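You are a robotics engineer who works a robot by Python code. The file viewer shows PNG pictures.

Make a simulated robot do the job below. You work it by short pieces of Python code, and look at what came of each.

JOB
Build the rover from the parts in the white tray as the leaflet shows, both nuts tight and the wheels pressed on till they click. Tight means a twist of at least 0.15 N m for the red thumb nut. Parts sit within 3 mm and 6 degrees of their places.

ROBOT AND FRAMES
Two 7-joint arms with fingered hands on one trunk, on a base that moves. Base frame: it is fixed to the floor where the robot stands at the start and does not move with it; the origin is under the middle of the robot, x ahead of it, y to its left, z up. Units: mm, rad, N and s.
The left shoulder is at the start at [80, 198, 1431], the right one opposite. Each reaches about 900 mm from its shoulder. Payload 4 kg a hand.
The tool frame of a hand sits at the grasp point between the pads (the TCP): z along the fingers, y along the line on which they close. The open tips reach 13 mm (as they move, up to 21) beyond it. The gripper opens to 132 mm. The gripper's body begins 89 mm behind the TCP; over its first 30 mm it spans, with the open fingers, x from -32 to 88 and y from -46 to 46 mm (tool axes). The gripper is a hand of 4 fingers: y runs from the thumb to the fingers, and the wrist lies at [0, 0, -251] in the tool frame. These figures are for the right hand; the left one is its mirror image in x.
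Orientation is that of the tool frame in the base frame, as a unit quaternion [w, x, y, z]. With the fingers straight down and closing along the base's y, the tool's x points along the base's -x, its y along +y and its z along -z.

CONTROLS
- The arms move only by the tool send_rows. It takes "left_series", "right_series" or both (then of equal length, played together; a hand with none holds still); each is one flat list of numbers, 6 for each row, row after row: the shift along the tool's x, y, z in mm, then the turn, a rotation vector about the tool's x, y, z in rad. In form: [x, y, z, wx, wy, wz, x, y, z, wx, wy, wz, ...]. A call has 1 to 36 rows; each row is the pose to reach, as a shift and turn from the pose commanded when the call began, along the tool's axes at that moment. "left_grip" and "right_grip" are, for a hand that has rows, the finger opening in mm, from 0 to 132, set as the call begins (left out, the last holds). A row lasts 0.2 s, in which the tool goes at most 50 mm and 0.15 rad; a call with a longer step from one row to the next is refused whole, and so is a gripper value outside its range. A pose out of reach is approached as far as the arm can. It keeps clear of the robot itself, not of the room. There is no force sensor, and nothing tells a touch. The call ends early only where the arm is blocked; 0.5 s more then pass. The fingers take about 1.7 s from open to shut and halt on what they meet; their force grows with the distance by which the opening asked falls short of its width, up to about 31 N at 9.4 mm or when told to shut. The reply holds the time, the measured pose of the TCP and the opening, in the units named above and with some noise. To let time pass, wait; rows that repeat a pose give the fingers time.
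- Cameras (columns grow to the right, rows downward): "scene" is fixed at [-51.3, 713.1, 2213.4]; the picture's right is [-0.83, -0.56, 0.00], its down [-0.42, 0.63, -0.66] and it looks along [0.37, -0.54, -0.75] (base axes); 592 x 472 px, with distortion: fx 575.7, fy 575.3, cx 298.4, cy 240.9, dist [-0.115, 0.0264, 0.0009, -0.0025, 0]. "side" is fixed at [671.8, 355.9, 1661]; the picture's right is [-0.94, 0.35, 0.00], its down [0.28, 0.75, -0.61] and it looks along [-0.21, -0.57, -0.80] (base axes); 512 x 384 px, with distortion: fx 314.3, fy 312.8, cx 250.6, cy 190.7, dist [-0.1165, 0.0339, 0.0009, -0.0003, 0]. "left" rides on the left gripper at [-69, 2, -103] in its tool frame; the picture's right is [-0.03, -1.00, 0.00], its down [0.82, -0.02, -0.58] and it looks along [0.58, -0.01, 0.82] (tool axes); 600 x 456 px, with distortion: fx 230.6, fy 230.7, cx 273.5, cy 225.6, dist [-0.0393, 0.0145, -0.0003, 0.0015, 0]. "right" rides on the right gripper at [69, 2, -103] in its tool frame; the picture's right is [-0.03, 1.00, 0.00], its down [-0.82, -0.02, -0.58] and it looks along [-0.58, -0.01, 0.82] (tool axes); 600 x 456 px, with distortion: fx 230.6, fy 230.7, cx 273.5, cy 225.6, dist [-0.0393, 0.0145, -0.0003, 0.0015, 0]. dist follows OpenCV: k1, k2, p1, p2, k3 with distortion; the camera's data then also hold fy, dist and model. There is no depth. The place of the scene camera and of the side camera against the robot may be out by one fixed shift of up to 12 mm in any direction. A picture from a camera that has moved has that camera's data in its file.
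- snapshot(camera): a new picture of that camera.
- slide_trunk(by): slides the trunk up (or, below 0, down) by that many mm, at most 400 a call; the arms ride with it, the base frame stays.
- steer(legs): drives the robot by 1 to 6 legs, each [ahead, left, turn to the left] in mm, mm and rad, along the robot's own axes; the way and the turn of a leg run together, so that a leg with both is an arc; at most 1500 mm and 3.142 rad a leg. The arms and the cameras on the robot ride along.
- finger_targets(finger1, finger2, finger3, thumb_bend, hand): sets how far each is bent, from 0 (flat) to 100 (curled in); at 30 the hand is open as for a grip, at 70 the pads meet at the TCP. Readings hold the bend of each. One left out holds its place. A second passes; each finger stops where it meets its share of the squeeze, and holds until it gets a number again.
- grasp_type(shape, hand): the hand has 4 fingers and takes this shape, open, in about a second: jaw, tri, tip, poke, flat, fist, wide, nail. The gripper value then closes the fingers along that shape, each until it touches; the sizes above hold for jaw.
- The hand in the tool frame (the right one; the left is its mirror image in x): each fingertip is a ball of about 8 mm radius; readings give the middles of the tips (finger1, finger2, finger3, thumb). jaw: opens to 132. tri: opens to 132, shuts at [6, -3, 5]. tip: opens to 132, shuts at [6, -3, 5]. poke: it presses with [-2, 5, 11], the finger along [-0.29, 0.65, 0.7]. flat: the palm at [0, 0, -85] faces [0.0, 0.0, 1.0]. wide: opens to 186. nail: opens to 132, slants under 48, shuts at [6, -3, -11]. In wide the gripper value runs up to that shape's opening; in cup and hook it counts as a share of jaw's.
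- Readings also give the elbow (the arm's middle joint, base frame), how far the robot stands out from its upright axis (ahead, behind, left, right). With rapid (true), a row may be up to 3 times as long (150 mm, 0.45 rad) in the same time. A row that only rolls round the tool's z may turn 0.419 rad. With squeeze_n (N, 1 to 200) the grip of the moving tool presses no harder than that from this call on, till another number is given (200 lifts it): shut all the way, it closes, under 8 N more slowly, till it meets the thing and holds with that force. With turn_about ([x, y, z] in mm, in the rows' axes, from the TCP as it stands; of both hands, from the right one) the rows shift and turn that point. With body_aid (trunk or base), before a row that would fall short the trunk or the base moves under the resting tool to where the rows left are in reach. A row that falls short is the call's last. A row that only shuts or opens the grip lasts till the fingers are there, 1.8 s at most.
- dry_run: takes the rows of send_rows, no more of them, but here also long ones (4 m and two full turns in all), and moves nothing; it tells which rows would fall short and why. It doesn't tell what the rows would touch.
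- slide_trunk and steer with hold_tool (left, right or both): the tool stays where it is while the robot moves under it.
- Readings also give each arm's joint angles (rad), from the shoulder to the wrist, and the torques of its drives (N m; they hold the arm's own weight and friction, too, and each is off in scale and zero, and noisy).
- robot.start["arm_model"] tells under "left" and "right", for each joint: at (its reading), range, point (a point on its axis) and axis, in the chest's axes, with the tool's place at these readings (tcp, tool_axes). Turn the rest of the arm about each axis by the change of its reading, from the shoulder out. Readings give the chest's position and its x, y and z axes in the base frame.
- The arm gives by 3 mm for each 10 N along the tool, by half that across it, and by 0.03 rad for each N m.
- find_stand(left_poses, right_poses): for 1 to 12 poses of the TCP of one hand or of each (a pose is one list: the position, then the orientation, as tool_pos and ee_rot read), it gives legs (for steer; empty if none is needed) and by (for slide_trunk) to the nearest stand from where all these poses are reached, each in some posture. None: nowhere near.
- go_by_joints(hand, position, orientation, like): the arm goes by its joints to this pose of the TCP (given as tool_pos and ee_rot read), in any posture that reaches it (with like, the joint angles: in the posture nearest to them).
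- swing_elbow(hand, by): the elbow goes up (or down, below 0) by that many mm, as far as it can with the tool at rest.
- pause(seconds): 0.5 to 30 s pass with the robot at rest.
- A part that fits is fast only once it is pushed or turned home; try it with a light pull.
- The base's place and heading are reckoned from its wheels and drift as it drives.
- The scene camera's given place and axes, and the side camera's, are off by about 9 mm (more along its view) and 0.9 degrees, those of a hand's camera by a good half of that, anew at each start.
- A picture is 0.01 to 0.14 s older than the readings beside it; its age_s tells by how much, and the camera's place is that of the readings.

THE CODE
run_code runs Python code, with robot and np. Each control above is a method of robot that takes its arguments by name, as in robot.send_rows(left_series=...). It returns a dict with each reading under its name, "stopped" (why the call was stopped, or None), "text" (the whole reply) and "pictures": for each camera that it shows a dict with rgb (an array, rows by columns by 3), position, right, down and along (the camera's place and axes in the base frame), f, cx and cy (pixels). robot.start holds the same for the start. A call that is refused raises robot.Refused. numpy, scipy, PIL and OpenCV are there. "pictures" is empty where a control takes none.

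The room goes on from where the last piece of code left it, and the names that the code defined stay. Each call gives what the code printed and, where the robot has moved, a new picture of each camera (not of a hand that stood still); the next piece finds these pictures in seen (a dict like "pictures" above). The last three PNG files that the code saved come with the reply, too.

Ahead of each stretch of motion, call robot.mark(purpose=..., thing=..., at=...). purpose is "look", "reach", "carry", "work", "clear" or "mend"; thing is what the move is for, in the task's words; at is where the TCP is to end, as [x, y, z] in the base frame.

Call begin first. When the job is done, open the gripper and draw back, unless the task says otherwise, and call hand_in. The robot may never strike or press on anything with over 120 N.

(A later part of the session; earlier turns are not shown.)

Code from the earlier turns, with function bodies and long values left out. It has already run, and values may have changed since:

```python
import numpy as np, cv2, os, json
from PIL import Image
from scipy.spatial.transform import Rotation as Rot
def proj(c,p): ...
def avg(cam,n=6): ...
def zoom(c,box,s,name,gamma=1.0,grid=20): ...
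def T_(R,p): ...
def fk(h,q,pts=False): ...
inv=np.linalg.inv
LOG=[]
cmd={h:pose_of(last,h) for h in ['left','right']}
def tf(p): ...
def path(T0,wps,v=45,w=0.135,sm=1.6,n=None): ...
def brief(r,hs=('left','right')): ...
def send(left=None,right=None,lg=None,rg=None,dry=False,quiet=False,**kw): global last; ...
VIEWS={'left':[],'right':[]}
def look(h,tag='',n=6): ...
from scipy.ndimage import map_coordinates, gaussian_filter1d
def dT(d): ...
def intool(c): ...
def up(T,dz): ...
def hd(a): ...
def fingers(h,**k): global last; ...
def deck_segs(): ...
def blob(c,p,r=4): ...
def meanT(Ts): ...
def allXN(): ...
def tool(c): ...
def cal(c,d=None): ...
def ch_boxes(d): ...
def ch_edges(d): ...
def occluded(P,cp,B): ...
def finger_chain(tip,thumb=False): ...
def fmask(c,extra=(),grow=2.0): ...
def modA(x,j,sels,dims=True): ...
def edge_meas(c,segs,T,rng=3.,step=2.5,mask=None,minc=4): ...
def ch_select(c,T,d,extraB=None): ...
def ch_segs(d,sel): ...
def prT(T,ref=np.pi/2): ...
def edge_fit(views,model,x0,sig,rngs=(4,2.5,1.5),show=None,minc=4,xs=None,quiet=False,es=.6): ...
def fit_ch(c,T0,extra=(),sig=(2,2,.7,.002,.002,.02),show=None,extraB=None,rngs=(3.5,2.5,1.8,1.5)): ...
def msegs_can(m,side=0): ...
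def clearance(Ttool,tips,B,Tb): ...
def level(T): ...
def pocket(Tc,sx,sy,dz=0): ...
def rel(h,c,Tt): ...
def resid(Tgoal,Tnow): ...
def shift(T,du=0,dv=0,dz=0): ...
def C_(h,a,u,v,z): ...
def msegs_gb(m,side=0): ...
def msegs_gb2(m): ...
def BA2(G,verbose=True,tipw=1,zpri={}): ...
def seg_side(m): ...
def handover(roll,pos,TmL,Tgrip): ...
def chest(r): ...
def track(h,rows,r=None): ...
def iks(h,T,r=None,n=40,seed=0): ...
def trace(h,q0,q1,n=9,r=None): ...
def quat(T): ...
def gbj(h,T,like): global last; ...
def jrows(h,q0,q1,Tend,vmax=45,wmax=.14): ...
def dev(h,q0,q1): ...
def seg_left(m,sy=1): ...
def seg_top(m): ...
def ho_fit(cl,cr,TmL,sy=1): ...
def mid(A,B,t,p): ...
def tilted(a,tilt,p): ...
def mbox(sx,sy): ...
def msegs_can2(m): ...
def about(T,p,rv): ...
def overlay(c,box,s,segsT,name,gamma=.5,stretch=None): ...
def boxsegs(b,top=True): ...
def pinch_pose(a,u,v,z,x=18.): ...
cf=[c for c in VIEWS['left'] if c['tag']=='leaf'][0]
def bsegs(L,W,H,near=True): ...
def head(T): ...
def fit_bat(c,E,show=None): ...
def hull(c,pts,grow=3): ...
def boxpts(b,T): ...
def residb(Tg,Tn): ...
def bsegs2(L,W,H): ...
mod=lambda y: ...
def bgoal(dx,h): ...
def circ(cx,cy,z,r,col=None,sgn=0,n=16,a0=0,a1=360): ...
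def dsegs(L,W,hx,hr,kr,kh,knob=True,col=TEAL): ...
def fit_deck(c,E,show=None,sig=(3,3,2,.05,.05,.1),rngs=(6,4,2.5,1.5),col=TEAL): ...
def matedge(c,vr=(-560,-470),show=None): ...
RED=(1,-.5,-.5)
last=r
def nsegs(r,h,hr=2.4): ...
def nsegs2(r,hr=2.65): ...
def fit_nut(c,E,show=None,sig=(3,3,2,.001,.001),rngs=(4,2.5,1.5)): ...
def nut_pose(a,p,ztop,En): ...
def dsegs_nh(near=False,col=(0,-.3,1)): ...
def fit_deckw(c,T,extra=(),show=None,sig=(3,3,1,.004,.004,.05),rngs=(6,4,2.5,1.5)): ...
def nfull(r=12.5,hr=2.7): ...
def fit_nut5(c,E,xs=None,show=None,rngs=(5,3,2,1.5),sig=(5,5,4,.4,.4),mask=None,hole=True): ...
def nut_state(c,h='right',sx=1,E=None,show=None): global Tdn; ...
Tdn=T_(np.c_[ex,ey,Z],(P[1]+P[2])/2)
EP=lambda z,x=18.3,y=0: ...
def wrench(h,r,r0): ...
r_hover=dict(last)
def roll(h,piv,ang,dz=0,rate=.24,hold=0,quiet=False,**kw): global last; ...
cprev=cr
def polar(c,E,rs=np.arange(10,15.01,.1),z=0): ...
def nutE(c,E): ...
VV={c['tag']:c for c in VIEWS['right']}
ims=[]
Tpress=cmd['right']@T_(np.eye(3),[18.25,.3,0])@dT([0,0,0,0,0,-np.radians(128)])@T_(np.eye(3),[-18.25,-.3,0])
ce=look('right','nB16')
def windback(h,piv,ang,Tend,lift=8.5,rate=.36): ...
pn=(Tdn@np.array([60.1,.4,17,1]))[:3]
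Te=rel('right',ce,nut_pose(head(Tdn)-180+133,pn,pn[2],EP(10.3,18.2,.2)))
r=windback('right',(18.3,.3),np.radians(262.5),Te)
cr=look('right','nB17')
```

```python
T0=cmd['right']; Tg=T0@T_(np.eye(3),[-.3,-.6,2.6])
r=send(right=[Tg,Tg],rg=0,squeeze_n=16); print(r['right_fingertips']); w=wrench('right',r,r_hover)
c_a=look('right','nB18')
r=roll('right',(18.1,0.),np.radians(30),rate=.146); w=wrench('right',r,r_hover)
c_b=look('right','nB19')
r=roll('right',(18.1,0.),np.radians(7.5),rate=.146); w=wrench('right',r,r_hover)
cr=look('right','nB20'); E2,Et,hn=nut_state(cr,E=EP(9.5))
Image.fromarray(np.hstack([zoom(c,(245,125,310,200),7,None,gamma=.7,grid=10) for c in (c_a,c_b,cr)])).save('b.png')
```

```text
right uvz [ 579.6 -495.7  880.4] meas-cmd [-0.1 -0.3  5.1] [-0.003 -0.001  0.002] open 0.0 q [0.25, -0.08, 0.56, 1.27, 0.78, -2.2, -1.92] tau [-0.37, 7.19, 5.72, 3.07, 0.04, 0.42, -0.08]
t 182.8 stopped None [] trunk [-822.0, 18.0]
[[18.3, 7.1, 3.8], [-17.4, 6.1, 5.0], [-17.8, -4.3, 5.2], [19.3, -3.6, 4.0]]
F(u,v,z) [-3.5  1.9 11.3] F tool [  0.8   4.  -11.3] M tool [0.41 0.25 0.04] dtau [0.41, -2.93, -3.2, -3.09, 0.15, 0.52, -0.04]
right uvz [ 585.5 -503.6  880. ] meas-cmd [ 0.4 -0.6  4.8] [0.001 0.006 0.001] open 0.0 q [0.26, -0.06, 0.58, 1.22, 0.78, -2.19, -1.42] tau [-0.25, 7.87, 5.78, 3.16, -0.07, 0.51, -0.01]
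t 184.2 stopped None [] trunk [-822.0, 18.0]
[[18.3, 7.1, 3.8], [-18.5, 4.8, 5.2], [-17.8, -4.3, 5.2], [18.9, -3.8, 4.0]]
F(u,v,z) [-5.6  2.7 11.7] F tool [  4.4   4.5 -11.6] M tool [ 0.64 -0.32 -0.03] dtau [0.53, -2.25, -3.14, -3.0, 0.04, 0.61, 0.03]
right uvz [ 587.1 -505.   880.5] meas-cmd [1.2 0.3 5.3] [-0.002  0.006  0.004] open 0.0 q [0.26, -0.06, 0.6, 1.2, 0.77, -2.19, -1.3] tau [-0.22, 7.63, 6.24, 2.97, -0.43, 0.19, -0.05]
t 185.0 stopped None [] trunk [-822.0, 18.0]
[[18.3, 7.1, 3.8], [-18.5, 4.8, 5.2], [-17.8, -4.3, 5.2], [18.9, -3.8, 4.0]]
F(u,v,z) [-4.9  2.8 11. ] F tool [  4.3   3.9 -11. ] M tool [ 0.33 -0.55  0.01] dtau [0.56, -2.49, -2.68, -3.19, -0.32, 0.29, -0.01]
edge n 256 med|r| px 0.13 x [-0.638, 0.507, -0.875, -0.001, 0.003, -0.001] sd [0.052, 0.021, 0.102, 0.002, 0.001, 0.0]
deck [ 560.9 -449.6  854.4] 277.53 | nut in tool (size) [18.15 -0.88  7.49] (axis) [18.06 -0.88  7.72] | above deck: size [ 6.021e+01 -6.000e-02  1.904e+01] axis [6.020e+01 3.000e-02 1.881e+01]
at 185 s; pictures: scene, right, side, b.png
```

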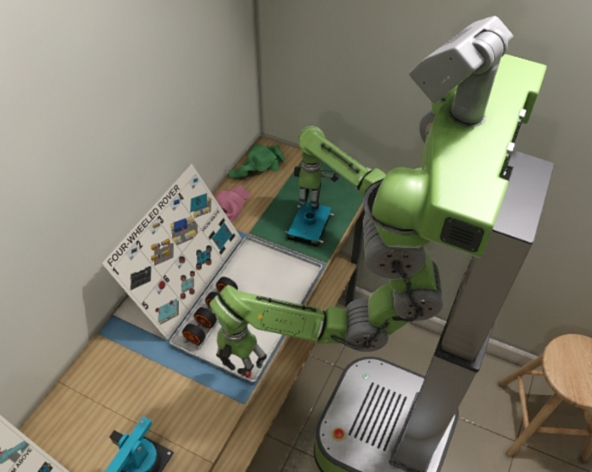

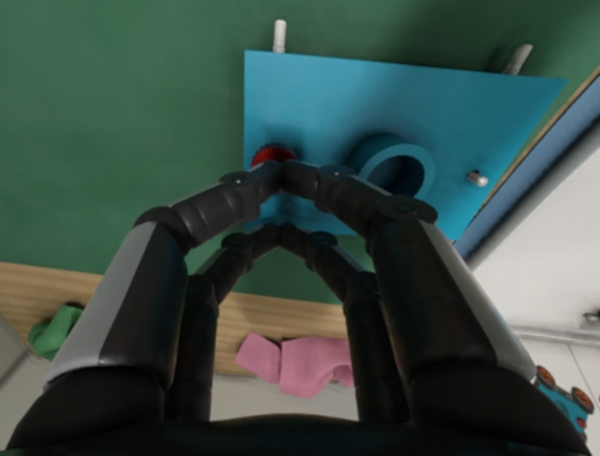

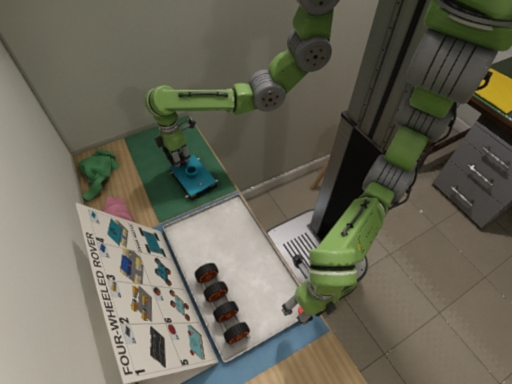

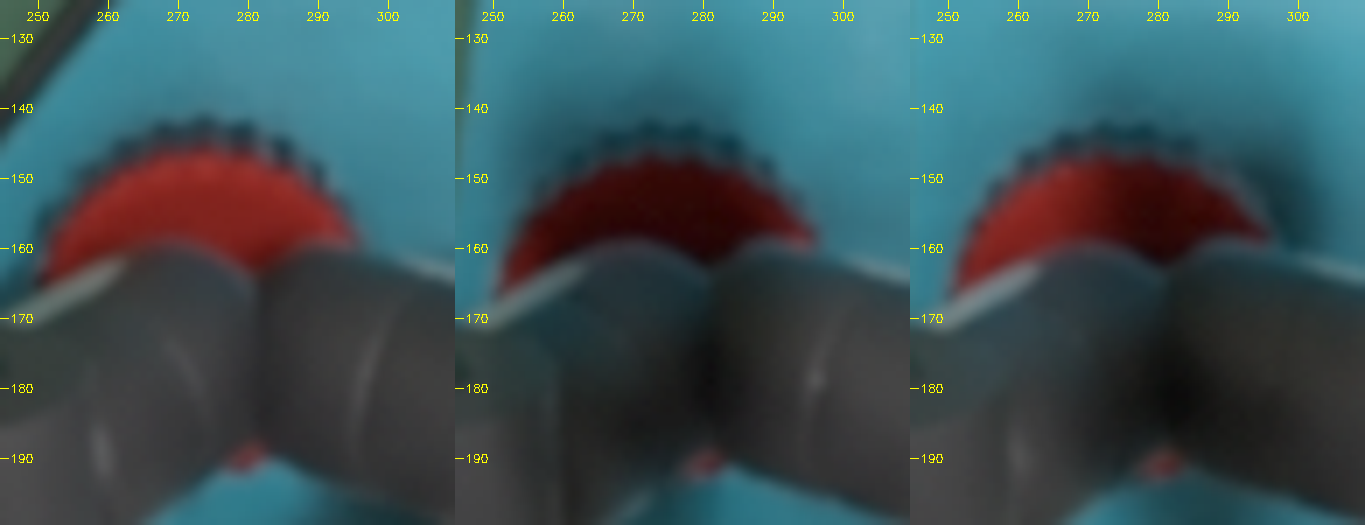

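```python
VV={c['tag']:c for c in VIEWS['right']}
def nut_height(c,show=None,sx=1,E=None,ret=False):
    h=c['h']; xs=18.3*(1 if h=='right' else -1)
    T=Tdn.copy(); cc=cal(c); m=fmask(c,[hull(intool(c),np.array([s[0] for s in circ(xs,0,8,15)]),6)])
    S=dsegs_nh()[:4]; S=[(a,b,(0,-.3,1),d) for a,b,_,d in S]
    x=edge_fit([(cc,m)],lambda y,j:(S,T@dT(y)),np.zeros(6),(3,3,2,.002,.002,.05),rngs=(6,3,2,1.5),minc=2,quiet=True); T=T@dT(x)
    Tt=inv(T)@tool(c); an=np.degrees(np.arctan2(Tt[1,0],Tt[0,0]))+(0 if h=='right' else 180)
    mod=lambda y:(circ(0,0,0,12.5,RED,-1,12,an-48,an+48)+circ(0,0,0,12.5,RED,-1,4,an+163,an+197),T@dT([59.85*sx+.3,.3,17+y[0],0,0,0])@dT([-y[1]*np.sin(np.radians(an)),y[1]*np.cos(np.radians(an)),0,0,0,0])@np.diag([1+y[2],1+y[2],1,1]))
    y=edge_fit([(cc,fmask(c,grow=-2.5))],lambda y,j:mod(y),np.zeros(3),(3,1,.02),rngs=(3,2,1.5),minc=3,quiet=True,show=show)
    print(c['tag'],'tcp above deck',round(Tt[2,3],2),'nut top',round(17+y[0],2),'lat',round(y[1],2),'scale',round(y[2],3)); return 17+y[0]
for tg in ('nB12','nB13','nB14','nB17','nB18'): nut_height(VV[tg],show='a.png' if tg=='nB17' else None)
VL={c['tag']:c for c in VIEWS['left']}
print(list(VL)); 
sd=avg('side',8); sc=avg('scene',8)
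Image.fromarray(np.hstack([zoom(sd,(120,290,200,384),9,None,grid=0),zoom(sc,(125,250,205,344),9,None,grid=0)])).save('b.png')
zoom(cf,(220,280,420,456),5,'c.png',grid=0)
```

```text
nB12 tcp above deck 41.04 nut top 17.61 lat 0.28 scale 0.001
nB13 tcp above deck 39.24 nut top 17.71 lat 0.05 scale 0.003
nB14 tcp above deck 27.61 nut top 17.67 lat 0.22 scale -0.004
nB17 tcp above deck 27.49 nut top 17.35 lat 0.15 scale -0.004
nB18 tcp above deck 26.23 nut top 17.41 lat 0.22 scale -0.0
['start', 'stand', 'm2a', 'm2b', 'm2c', 'm2d', 'leaf', 'ho1', 'ho2', 'm1a', 'm1b', 'ho4', 'ho5', 'nA1', 'nA2']
at 185 s; pictures: a.png, b.png, c.png
```

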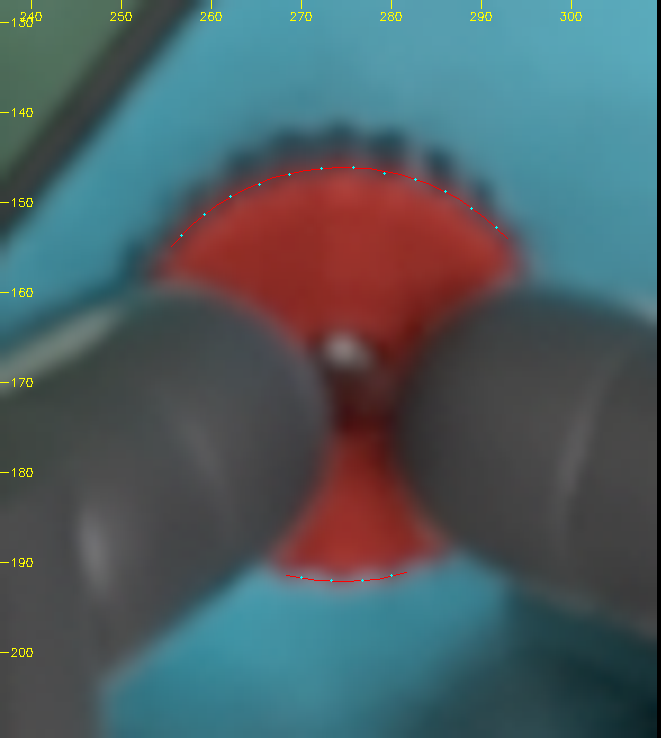

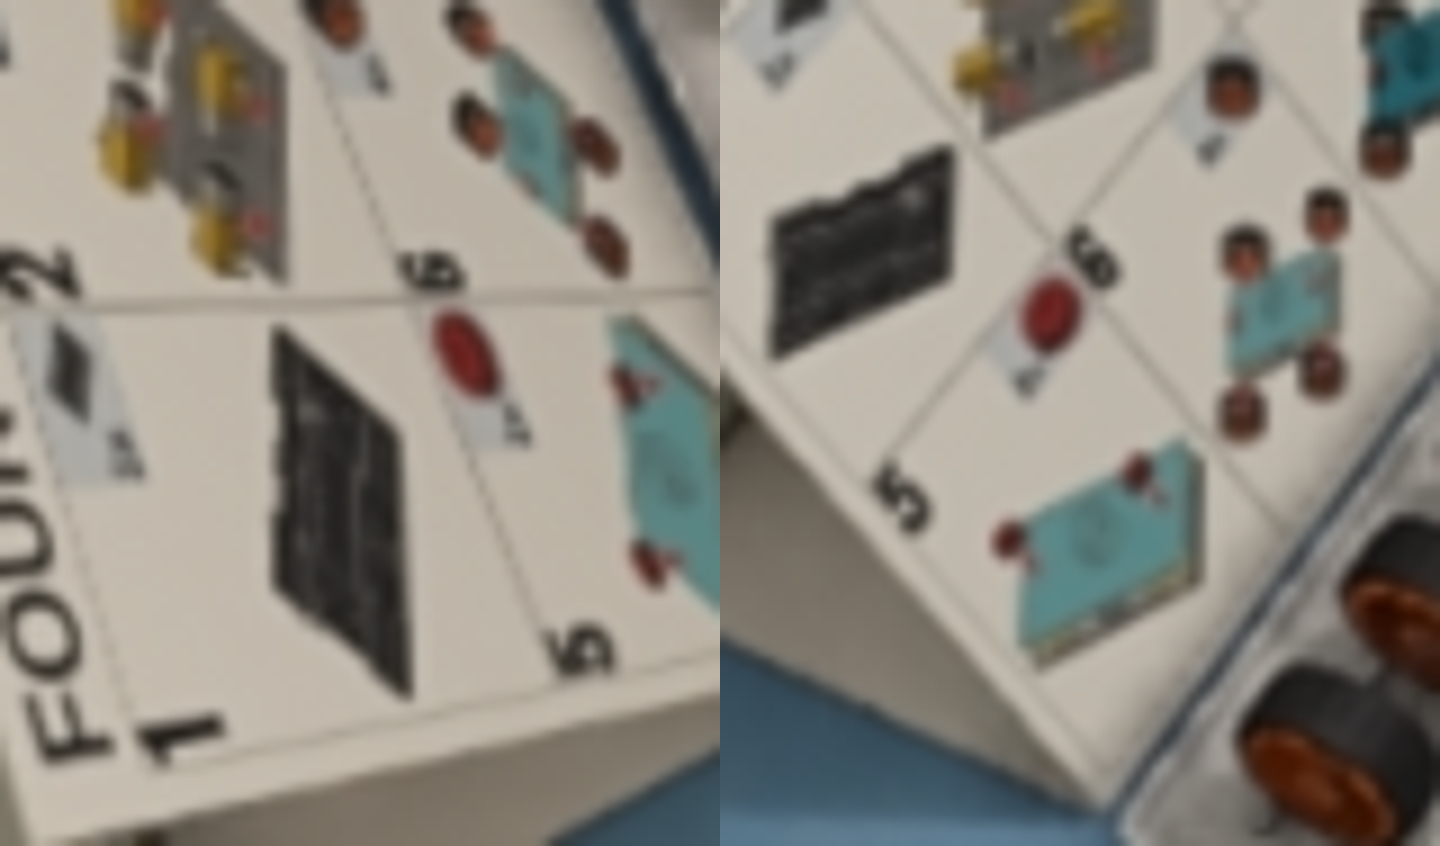

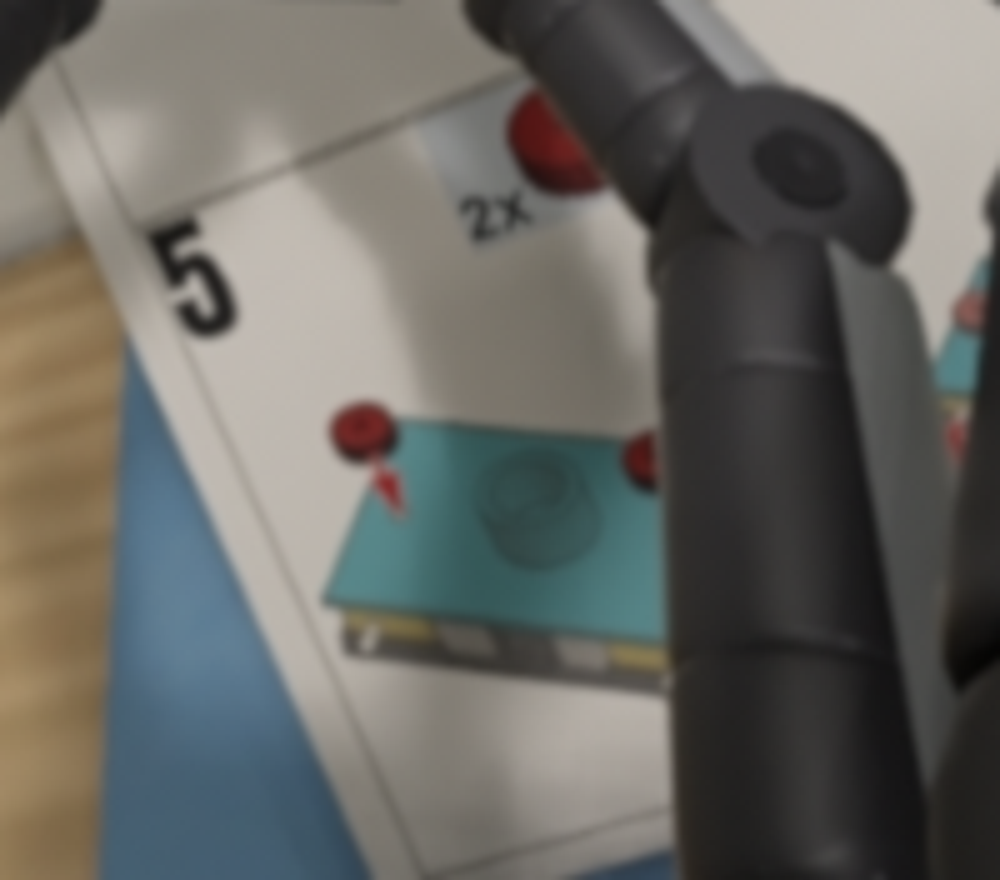

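```python
def rollrows(T0,piv,ang,rate,dz=0,d=(0,0,0)):
    P=T_(np.eye(3),[piv[0],piv[1],0]); n=int(np.ceil(abs(ang)/rate))+1; t=np.arange(1,n+1); w=np.minimum(1,np.minimum(t,n+1-t)/2.); s=np.cumsum(w)/w.sum(); rows=[]
    for k in range(n):
        T=T0@P@dT([0,0,dz*s[k],0,0,ang*s[k]])@inv(P); T[:3,3]+=np.array(d)*s[k]; rows.append(T)
    return rows
def backrows(T0,piv,ang,Tend,lift=9,rate=.38):
    Tb=rollrows(T0,piv,-ang,rate)[-1]
    return [up(T0,lift*.5),up(T0,lift)]+rollrows(up(T0,lift),piv,-ang,rate,d=Tend[:3,3]-Tb[:3,3])+[up(Tend,lift*.55),up(Tend,lift*.2),Tend]
def nut_xy(c,sx=1):
    global Tdn
    h=c['h']; xs=18.3*(1 if h=='right' else -1)
    Tdn=fit_deckw(c,Tdn,extra=[hull(intool(c),np.array([s[0] for s in circ(xs,0,8,15)]),6)])
    return (inv(tool(c))@Tdn@np.array([60.15*sx,.3,17,1]))[:3]
pv=nut_xy(cr); print(pv.round(2))
T0=cmd['right']; R1=rollrows(T0,pv,np.radians(225),.22,dz=.3)
r=send(right=R1,rapid=True); print(r['right_fingertips'])
Te=T0@T_(np.eye(3),[pv[0],pv[1],0])@dT([0,0,0,0,0,-np.radians(37.5)])@T_(np.eye(3),[-18.2,-.2,-.6])
r=send(right=backrows(cmd['right'],pv,np.radians(262.5),Te),rapid=True,rg=3.5); print(r['right_fingertips']); w=wrench('right',r,r_hover)
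cr=look('right','nB21'); pv=nut_xy(cr); print(pv.round(2)); nut_height(cr,show='a.png')
```

```text
edge n 255 med|r| px 0.12 x [-0.002, -0.001, -0.056, -0.001, 0.001, -0.0] sd [0.052, 0.021, 0.102, 0.002, 0.001, 0.0]
[17.76 -0.86  9.62]
right uvz [ 555.8 -502.1  880. ] meas-cmd [ 2.6 -0.7  4.9] [-0.002 -0.003  0.003] open 0.0 q [0.28, -0.42, 1.17, 0.85, 0.65, -1.96, 2.5] tau [-1.36, 4.38, 6.31, 2.77, 0.34, -0.22, -0.05]
t 189.1 stopped None [] trunk [-822.0, 18.0]
[[18.4, 6.1, 4.1], [-18.5, 4.8, 5.2], [-17.8, -4.3, 5.2], [18.9, -3.8, 4.0]]
right uvz [ 581.2 -497.1  882.8] meas-cmd [ 0.8 -0.8  6.9] [-0.004  0.001  0.002] open 4.2 q [0.25, -0.13, 0.68, 1.19, 0.76, -2.18, -1.94] tau [-1.23, 6.6, 5.71, 3.16, 0.01, 0.13, -0.03]
t 193.1 stopped None [] trunk [-818.0, 22.0]
[[18.7, 10.2, 5.2], [-18.2, 9.2, 5.2], [-18.1, -11.2, 4.5], [19.6, -9.1, 4.8]]
F(u,v,z) [-1.3 -0.8  9.4] F tool [ 1.5  0.5 -9.4] M tool [ 0.   -0.16 -0.01] dtau [-0.45, -3.52, -3.21, -3.0, 0.12, 0.23, 0.01]
edge n 115 med|r| px 0.11 x [0.518, -0.218, 1.389, 0.0, 0.0, -0.002] sd [0.062, 0.068, 0.225, 0.004, 0.004, 0.001]
[18.34  0.38  9.95]
nB21 tcp above deck 26.72 nut top 16.83 lat 0.22 scale -0.005
at 193 s; pictures: scene, right, side, a.png
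```

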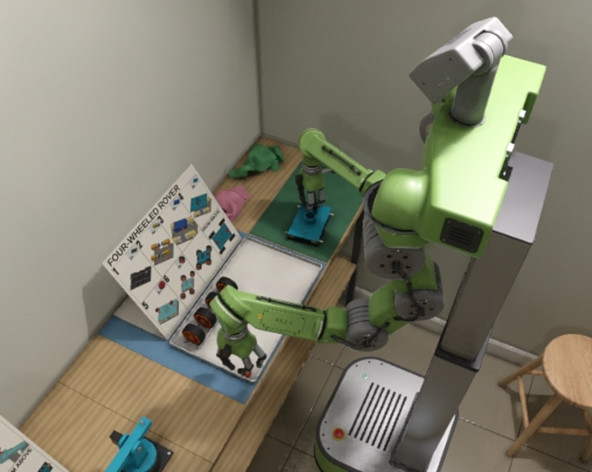

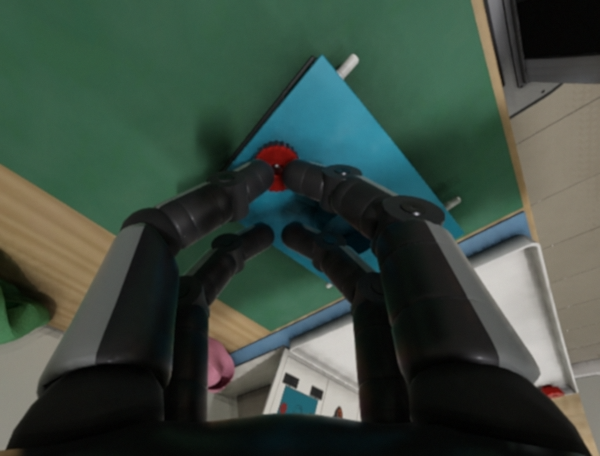

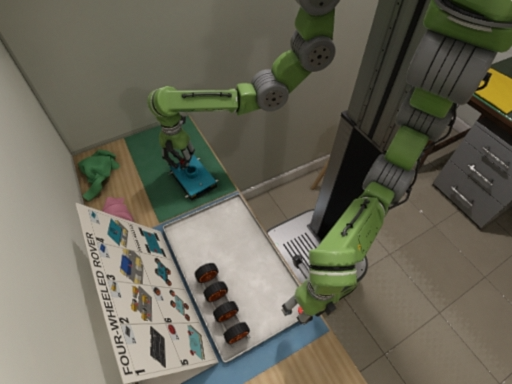

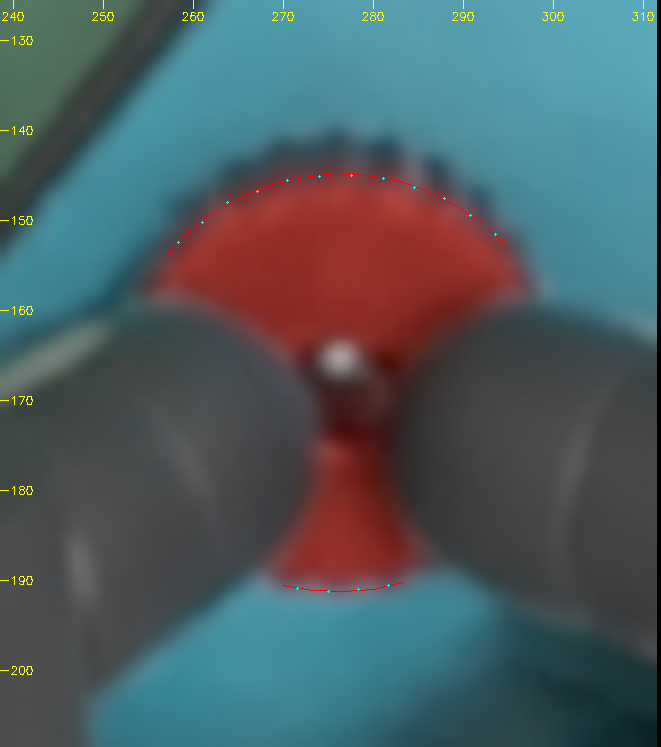

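```python
def cycle(h,c,pv,ang=258,astart=130,sx=1,dz=.5,tag='n',rate=.23):
    T0=cmd[h]; R1=rollrows(T0,pv,np.radians(ang),rate,dz=dz)
    r1=send(**{h:R1},rapid=True,quiet=True); t7=r1[h+'_joint torques'][6]
    ce=look(h,tag+'e',n=3); pe=nut_xy(ce,sx)
    tips=np.array(r1[h+'_fingertips']); mid=(tips[0]+tips[3])/2; xs=18.3*(1 if h=='right' else -1)
    pw=(cmd[h]@np.r_[pe,1])[:3]
    kd=head(Tdn)-(180 if sx>0 else 0)+(0 if h=='right' else 180)
    Te=nut_pose(kd+astart,pw,0,EP(0,xs,0)); Te[2,3]=cmd[h][2,3]
    back=(head(Te)-head(cmd[h]))%360
    r2=send(**{h:backrows(cmd[h],pe,np.radians(back),Te)},rapid=True,quiet=True)
    c2=look(h,tag); p2=nut_xy(c2,sx); z=nut_height(c2,sx=sx)
    print('  tau7 end',t7,'start',r2[h+'_joint torques'],'tips mid end',mid.round(1),'nut at end',pe.round(1),'nut now',p2.round(1),'q',r2[h+'_joint angles'],'deck',tf(Tdn[:3,3]).round(1),round(head(Tdn),1))
    return c2,p2,z
hs=[16.83]
for k in range(3):
    cr,pv,z=cycle('right',cr,pv,ang=260 if k==0 else 258,tag='nBc%d'%k); hs.append(z)
    if hs[-2]-hs[-1]<.22 or abs(pv[0]-18.3)>2.5 or abs(pv[1])>2.5: break
print(np.round(hs,2))
```

```text
edge n 136 med|r| px 0.12 x [0.54, -0.45, -0.575, -0.0, -0.001, 0.0] sd [0.074, 0.043, 0.183, 0.003, 0.003, 0.001]
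edge n 146 med|r| px 0.11 x [-1.267, 0.307, -0.395, -0.002, 0.002, -0.0] sd [0.058, 0.051, 0.235, 0.004, 0.004, 0.001]
nBc0 tcp above deck 26.65 nut top 16.29 lat 0.11 scale -0.006
  tau7 end -0.02 start [-1.55, 6.42, 5.4, 2.83, 0.52, 0.59, 0.02] tips mid end [18.8  0.2  4.9] nut at end [18.1  0.6  9.7] nut now [17.7  0.1  9.7] q [0.243, -0.175, 0.775, 1.129, 0.735, -2.142, -1.908] deck [ 560.5 -449.4  854.8] 277.4
edge n 137 med|r| px 0.13 x [1.037, 0.153, 0.47, 0.001, 0.0, 0.002] sd [0.08, 0.047, 0.202, 0.004, 0.003, 0.001]
edge n 148 med|r| px 0.11 x [-1.044, -0.229, 0.035, -0.001, 0.0, 0.0] sd [0.058, 0.051, 0.246, 0.004, 0.004, 0.001]
nBc1 tcp above deck 25.74 nut top 15.82 lat 0.17 scale -0.003
  tau7 end 0.01 start [-0.98, 6.26, 5.75, 3.04, 0.03, 0.25, 0.01] tips mid end [17.8  0.2  5.2] nut at end [16.3  0.5  9.7] nut now [17.5 -1.9  8.9] q [0.243, -0.178, 0.778, 1.129, 0.742, -2.149, -1.899] deck [ 560.4 -449.4  855.3] 277.6
edge n 138 med|r| px 0.12 x [1.161, 1.941, -0.423, -0.0, -0.001, -0.003] sd [0.08, 0.044, 0.172, 0.003, 0.003, 0.001]
edge n 139 med|r| px 0.11 x [-0.669, -0.933, 0.178, -0.0, -0.0, -0.0] sd [0.062, 0.052, 0.247, 0.004, 0.004, 0.001]
nBc2 tcp above deck 25.33 nut top 14.9 lat -0.0 scale 0.004
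  tau7 end 0.03 start [-1.43, 6.58, 5.69, 2.91, 0.18, 0.6, -0.03] tips mid end [18.7  0.9  4.8] nut at end [17.3 -0.8  9.1] nut now [16.7  0.1  8.5] q [0.246, -0.199, 0.84, 1.07, 0.719, -2.114, -1.925] deck [ 561.5 -449.8  855.1] 277.4
[16.83 16.29 15.82 14.9 ]
at 219 s; pictures: scene, side
```

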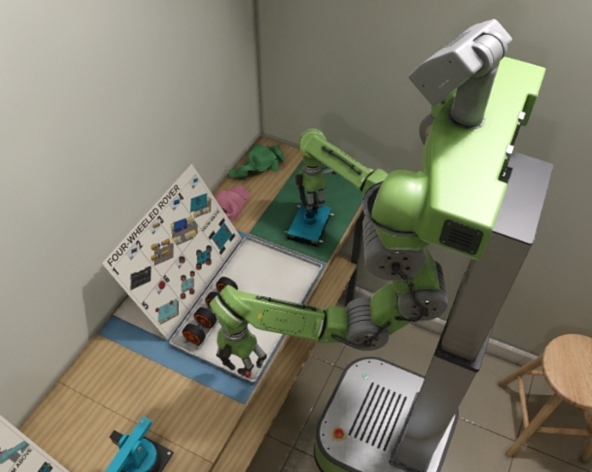

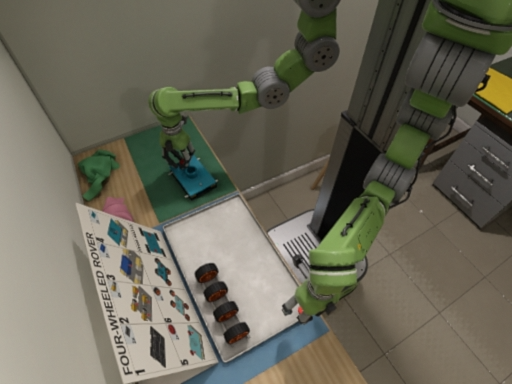

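```python
w=wrench('right',last,r_hover); print(last['right_fingertips'])
c_a=cr
cr,pv,z=cycle('right',cr,pv,tag='nBc3'); hs.append(z); w=wrench('right',last,r_hover)
Image.fromarray(np.hstack([zoom(c,(245,125,310,200),7,None,gamma=.7,grid=10) for c in (c_a,VIEWS['right'][-2],cr)])).save('b.png')
zoom(cr,(0,0,600,456),1.6,'a.png',grid=0);
```

```text
F(u,v,z) [-2.7 -1.  11.4] F tool [  2.6   1.3 -11.4] M tool [-0.19 -0.02 -0.01] dtau [-0.65, -3.54, -3.23, -3.25, 0.29, 0.7, 0.01]
[[18.1, 10.1, 5.7], [-18.8, 9.2, 4.0], [-18.1, -11.2, 4.5], [19.4, -9.3, 4.6]]
edge n 136 med|r| px 0.12 x [0.644, 0.412, -0.783, 0.001, 0.0, -0.001] sd [0.086, 0.047, 0.234, 0.004, 0.004, 0.001]
edge n 150 med|r| px 0.12 x [-0.374, -0.277, 0.864, -0.0, -0.0, -0.001] sd [0.059, 0.05, 0.235, 0.004, 0.004, 0.001]
nBc3 tcp above deck 25.37 nut top 15.14 lat 0.06 scale -0.001
  tau7 end -0.01 start [-1.14, 6.63, 6.93, 3.18, 0.19, 0.5, -0.06] tips mid end [18.4 -1.7  5.6] nut at end [14.4  0.5  9. ] nut now [17.6 -2.3  8.6] q [0.243, -0.213, 0.862, 1.054, 0.719, -2.11, -1.918] deck [ 561.6 -450.   855.1] 277.3
F(u,v,z) [-0.6 -0.8  8.8] F tool [ 1.  -0.1 -8.8] M tool [-0.34  0.3   0.01] dtau [-0.36, -3.49, -1.99, -2.98, 0.3, 0.6, -0.02]
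at 228 s; pictures: scene, side, b.png, a.png
```

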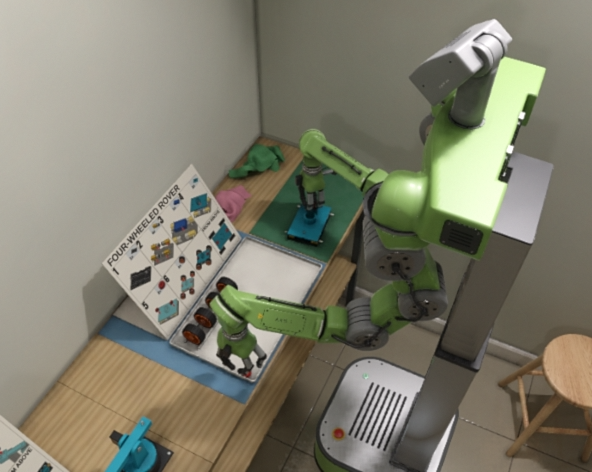

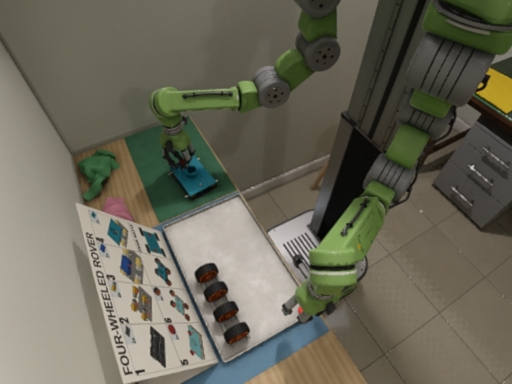

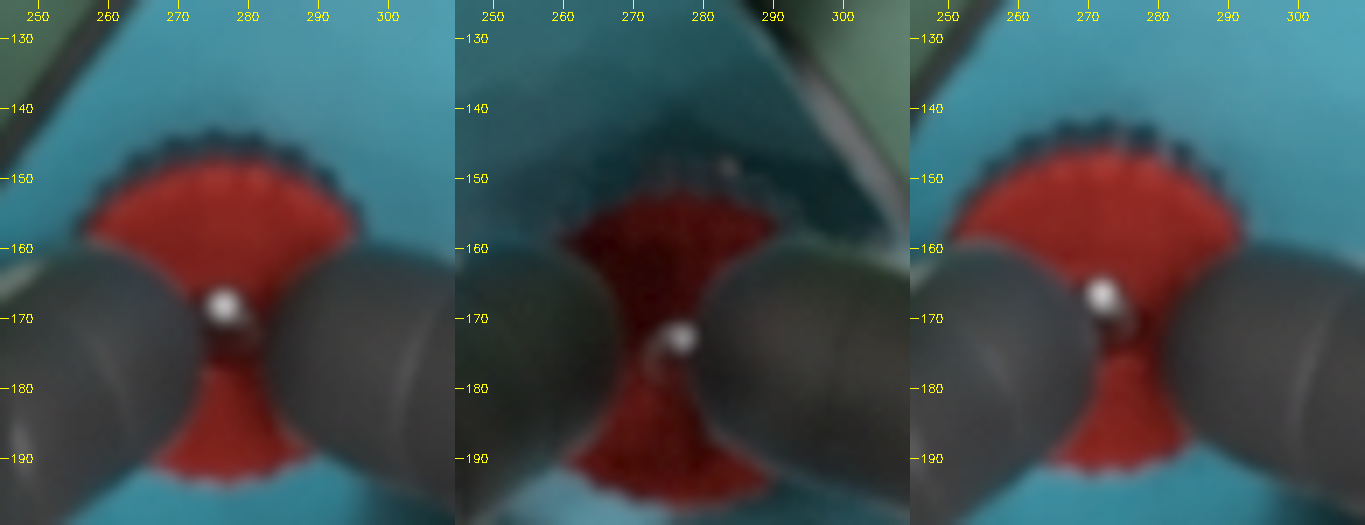

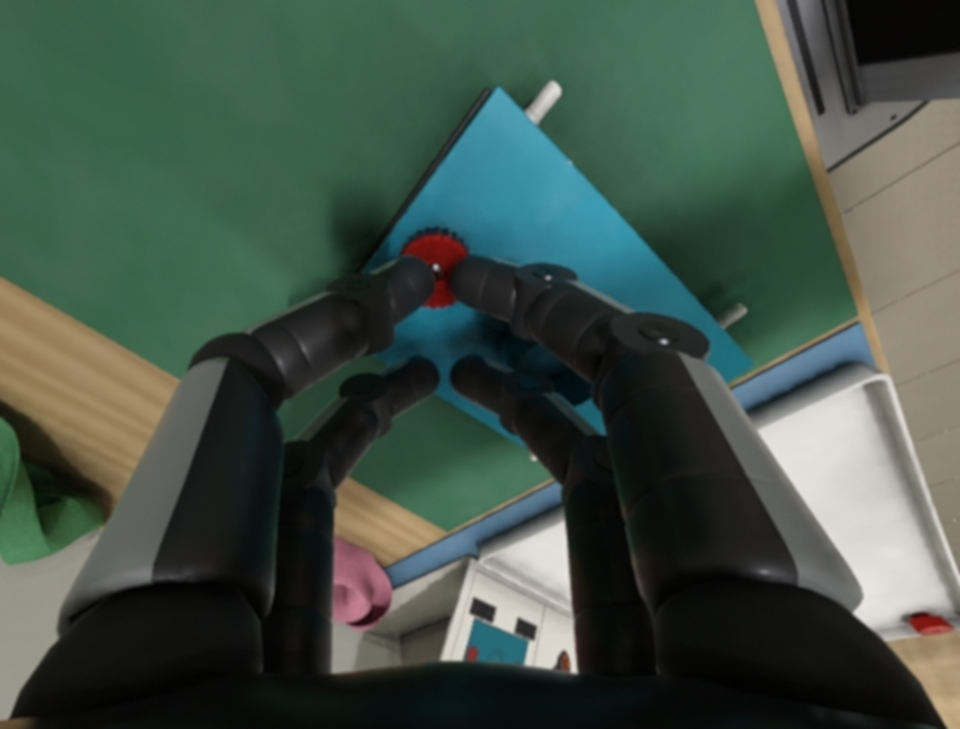

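```python
def wrench2(h,r,r0,pc):
    q=np.array(r[h+'_joint angles']); Ch=chest(r); Pc=T_(np.eye(3),pc); T0=Ch@fk(h,q)@Pc; J=[]
    for i in range(7):
        dq=q.copy(); dq[i]+=1e-4; T1=Ch@fk(h,dq)@Pc; J.append(np.r_[T0[:3,:3].T@(T1[:3,3]-T0[:3,3])/1e-4/1000,T0[:3,:3].T@Rot.from_matrix(T1[:3,:3]@T0[:3,:3].T).as_rotvec()/1e-4])
    J=np.array(J); dt=np.array(r[h+'_joint torques'])-np.array(r0[h+'_joint torques']); W=1/np.array([.5,.7,.7,.4,.2,.2,.04])
    A=np.vstack([J*W[:,None],np.diag([1/60]*3+[1/.1,1/.1,1/2.])]); w=-np.linalg.lstsq(A,np.r_[dt*W,np.zeros(6)],rcond=None)[0]
    print('  F tool',w[:3].round(1),'M at contact',w[3:].round(3),'dtau',dt.round(2).tolist()); return w
T0=cmd['right']; pw=(T0@np.r_[pv,1])[:3]; kd=head(Tdn)-180
Te=nut_pose(kd+80,pw,0,EP(0,18.5,0)); Te[2,3]=T0[2,3]
rows=[up(T0,4.5),up(T0,9)]+path(up(T0,9),[up(Te,8)],w=.3)
r=send(right=rows,rapid=True,rg=0.5); print(r['right_fingertips']); r_h=dict(r)
cr=look('right','nBt0'); pv=nut_xy(cr); print(pv.round(2))
tips=np.array(r['right_fingertips']); mid=(tips[0]+tips[3])/2
T0=cmd['right']; Tg=T0@T_(np.eye(3),[pv[0]-mid[0],pv[1]-mid[1],pv[2]+2-9.6+3+6.5])
r=send(right=path(T0,[(up(Tg,12),4),(Tg,3)])); print(r['right_fingertips']); w=wrench2('right',r,r_h,[18.5,0,10])
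cr=look('right','nBt1'); pv=nut_xy(cr); print(pv.round(2))
Image.fromarray(np.hstack([zoom(c,(235,120,320,210),7,None,gamma=.7,grid=10) for c in VIEWS['right'][-2:]])).save('b.png')
```

```text
right uvz [ 587.4 -511.9  882.1] meas-cmd [-0.2 -1.2  0.1] [-0.004  0.    -0.006] open 0.0 q [0.27, -0.22, 0.96, 0.93, 0.69, -2.05, -1.1] tau [-0.97, 10.11, 10.4, 6.08, -0.12, -0.03, -0.08]
t 229.7 stopped None [] trunk [-812.0, 28.0]
[[18.7, 5.3, 5.4], [-18.7, 5.6, 5.3], [-17.4, -4.7, 5.8], [17.7, -4.9, 4.9]]
edge n 313 med|r| px 0.15 x [0.074, -0.345, -0.278, -0.001, -0.001, 0.002] sd [0.047, 0.025, 0.074, 0.001, 0.001, 0.001]
[18.21  0.16 10.72]
right uvz [ 588.3 -511.4  879.6] meas-cmd [ 0.7 -0.7 10.2] [-0.008  0.005 -0.   ] open 0.0 q [0.27, -0.2, 0.94, 0.91, 0.68, -2.04, -1.11] tau [-1.11, 5.03, 4.38, 1.72, 0.22, 0.95, -0.01]
t 231.4 stopped None [] trunk [-812.0, 28.0]
[[18.5, 6.5, 4.4], [-17.6, 5.7, 6.3], [-18.1, -4.3, 5.3], [17.9, -5.1, 4.3]]
  F tool [  3.4  -0.1 -17.4] M at contact [ 0.009 -0.003 -0.068] dtau [-0.14, -5.08, -6.02, -4.36, 0.34, 0.98, 0.07]
edge n 310 med|r| px 0.13 x [0.25, 0.034, 0.217, -0.001, 0.001, 0.002] sd [0.047, 0.024, 0.072, 0.001, 0.001, 0.001]
[17.95 -0.29  8.1 ]
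at 231 s; pictures: scene, right, side, b.png
```

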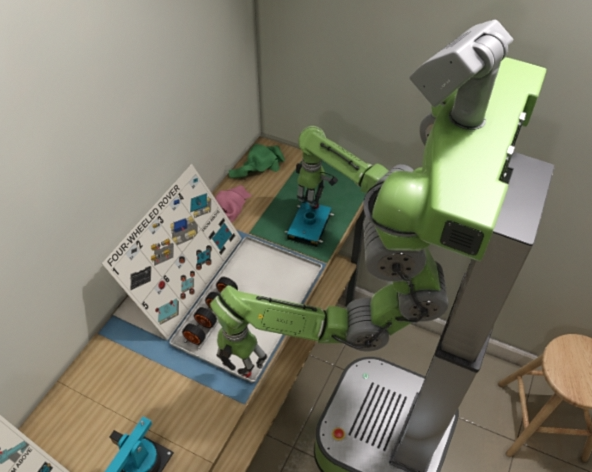

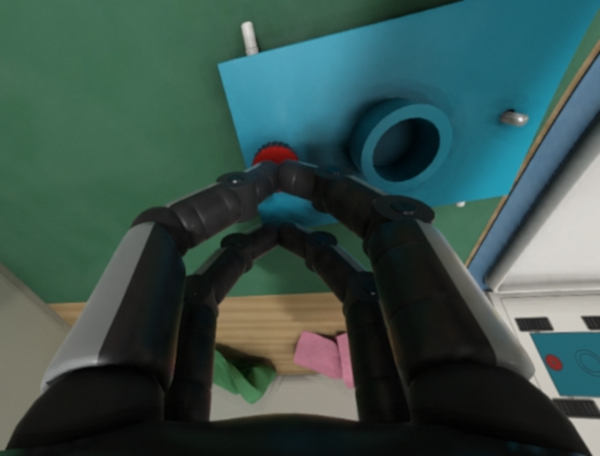

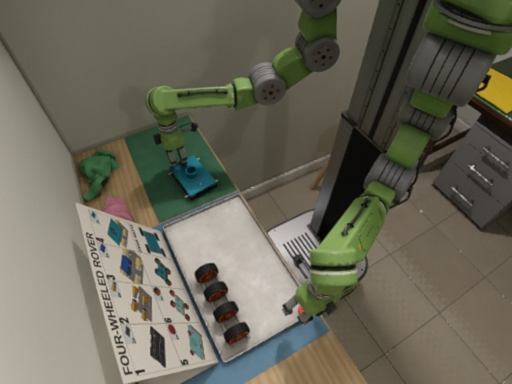

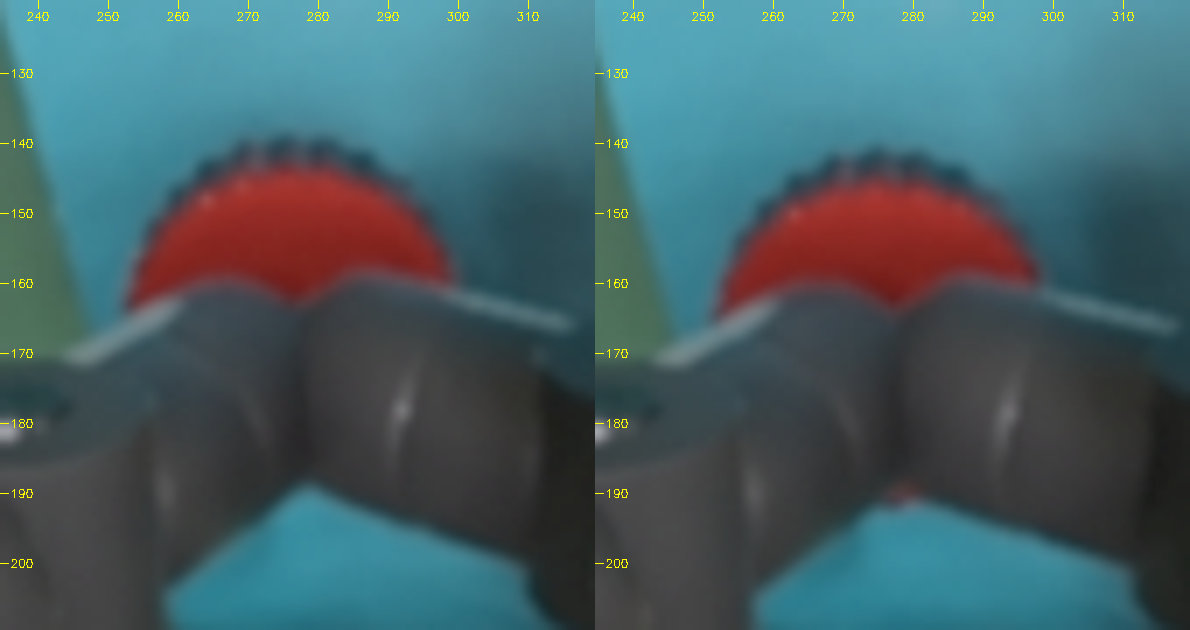

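```python
def rib_phase(c,pv,show=False):
    E=nutE(c,EP(pv[2],pv[0],pv[1]) if c['h']=='right' else T_(np.diag([-1.,1,-1]),pv)); p=polar(c,E,rs=np.arange(12.2,13.41,.2),z=-6.5); lum=p.mean(2).mean(0); hp=lum-gaussian_filter1d(lum,6,mode='wrap'); an=np.arange(-180,180,1.)
    wv=np.exp(-(an/24)**2); z=(-hp*wv*np.exp(1j*24*np.radians(an))).sum(); return round(np.degrees(np.angle(z))/24,1),round(abs(z))
print([ (t,rib_phase(VV[t],[18,-.8,8.5])) for t in ('nB18','nB19','nB20')])
T0=cmd['right']; Tg=T0@T_(np.eye(3),[0,0,7.])
r=send(right=path(T0,[(Tg,3)])); print(r['right_fingertips']); w=wrench2('right',r,r_h,[18.3,0,9]); r_p=dict(r)
c_a=look('right','nBt2'); pv=nut_xy(c_a)+[0,0,2]; print(pv.round(2),rib_phase(c_a,pv))
r=send(right=rollrows(cmd['right'],pv,np.radians(22.5),.08)); print(r['right_fingertips']); w=wrench2('right',r,r_h,[18.3,0,9]); w=wrench2('right',r,r_p,[18.3,0,9])
cr=look('right','nBt3'); pv=nut_xy(cr)+[0,0,2]; print(pv.round(2),rib_phase(cr,pv),head(Tdn))
Image.fromarray(np.hstack([zoom(c,(235,120,320,210),7,None,gamma=.7,grid=10) for c in VIEWS['right'][-2:]])).save('b.png')
```

```text
[('nB18', (np.float64(-0.6), 120)), ('nB19', (np.float64(3.8), 64)), ('nB20', (np.float64(3.1), 72))]
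right uvz [ 589.3 -511.6  878.9] meas-cmd [ 1.7 -0.9 16.5] [-0.006  0.001  0.002] open 0.0 q [0.27, -0.18, 0.93, 0.91, 0.68, -2.04, -1.12] tau [-1.31, 0.66, -1.2, -1.83, 0.55, 1.54, -0.04]
t 232.7 stopped None [] trunk [-812.0, 28.0]
[[18.5, 6.5, 4.4], [-17.6, 5.7, 6.3], [-18.1, -4.3, 5.3], [17.4, -4.2, 2.9]]
  F tool [  5.3  -0.5 -31.3] M at contact [ 0.019 -0.004 -0.031] dtau [-0.34, -9.45, -11.6, -7.91, 0.67, 1.57, 0.04]
edge n 310 med|r| px 0.13 x [-0.363, 0.705, -0.227, 0.002, 0.001, 0.0] sd [0.045, 0.024, 0.069, 0.001, 0.001, 0.001]
[18.24  0.33  9.57] (np.float64(1.4), 112)
right uvz [ 587.  -518.1  878.5] meas-cmd [ 1.3 -0.5 16.1] [-0.008  0.002  0.004] open 0.0 q [0.29, -0.2, 0.98, 0.86, 0.66, -2.02, -0.75] tau [-1.51, -0.14, -1.21, -2.09, 0.34, 0.98, 0.1]
t 234.4 stopped None [] trunk [-812.0, 28.0]
[[18.5, 6.5, 4.4], [-17.9, 5.4, 5.9], [-18.1, -4.3, 5.3], [17.4, -4.2, 2.9]]
  F tool [  1.6  -2.3 -29.1] M at contact [ 0.002 -0.009 -0.138] dtau [-0.54, -10.25, -11.61, -8.17, 0.46, 1.01, 0.18]
  F tool [-3.1  0.7  2.3] M at contact [-0.028  0.004 -0.151] dtau [-0.2, -0.8, -0.01, -0.26, -0.21, -0.56, 0.14]
edge n 324 med|r| px 0.14 x [-0.347, 0.002, -0.124, 0.006, -0.005, -0.0] sd [0.033, 0.025, 0.054, 0.001, 0.001, 0.001]
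[19.22  0.02  9.17] (np.float64(5.0), 91) 277.4355061469628
at 234 s; pictures: scene, right, side, b.png
```

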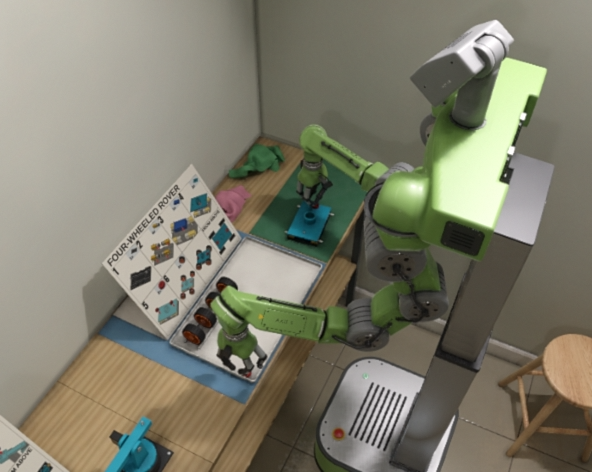

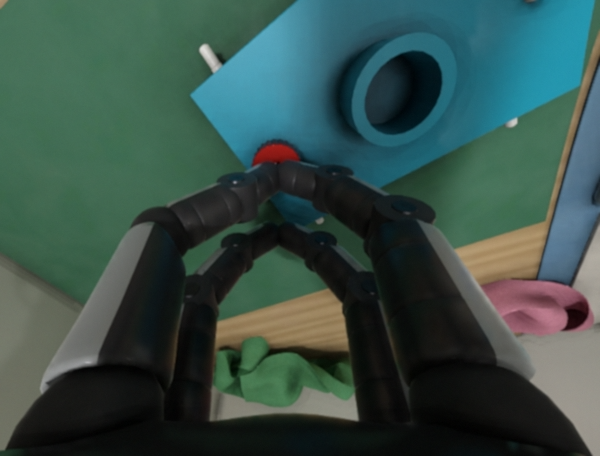

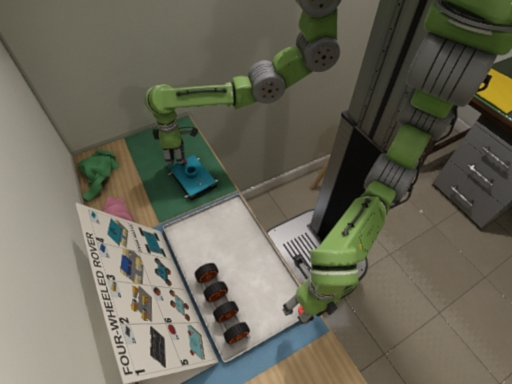

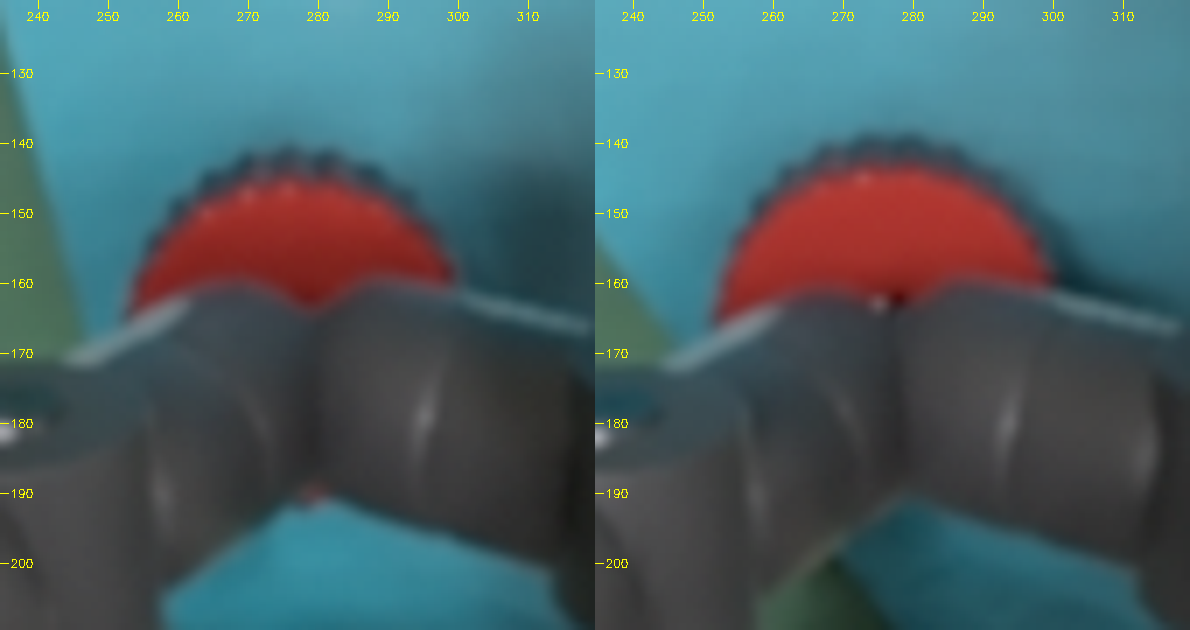

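```python
r=send(right=rollrows(cmd['right'],pv,np.radians(22.5),.08)); print(r['right_fingertips']); w=wrench2('right',r,r_h,[18.3,0,9]); w=wrench2('right',r,r_p,[18.3,0,9])
cr=look('right','nBt4'); pv=nut_xy(cr)+[0,0,2]; print(pv.round(2),rib_phase(cr,pv),head(Tdn))
Image.fromarray(np.hstack([zoom(c,(235,120,320,210),7,None,gamma=.7,grid=10) for c in VIEWS['right'][-2:]])).save('b.png')
```

```text
right uvz [ 583.5 -525.1  877.8] meas-cmd [ 2.3 -1.5 15.4] [0.003 0.001 0.006] open 0.0 q [0.31, -0.21, 1.0, 0.85, 0.67, -2.01, -0.39] tau [-1.34, -0.36, -0.83, -1.91, 0.36, 0.73, 0.12]
t 236.1 stopped None [] trunk [-812.0, 28.0]
[[18.5, 6.5, 4.4], [-18.6, 4.6, 5.5], [-18.1, -4.3, 5.3], [16.9, -4.0, 3.7]]
  F tool [ -0.4  -2.4 -27.4] M at contact [ 0.023 -0.018 -0.158] dtau [-0.37, -10.47, -11.23, -7.99, 0.48, 0.76, 0.2]
  F tool [-3.8  2.6  4.1] M at contact [-0.018  0.013 -0.206] dtau [-0.03, -1.02, 0.37, -0.08, -0.19, -0.81, 0.16]
edge n 279 med|r| px 0.12 x [0.673, -0.22, 0.117, -0.0, -0.004, -0.001] sd [0.043, 0.04, 0.095, 0.001, 0.002, 0.001]
[20.01 -0.18  8.95] (np.float64(-4.2), 55) 277.35527057898753
at 236 s; pictures: scene, right, side, b.png
```

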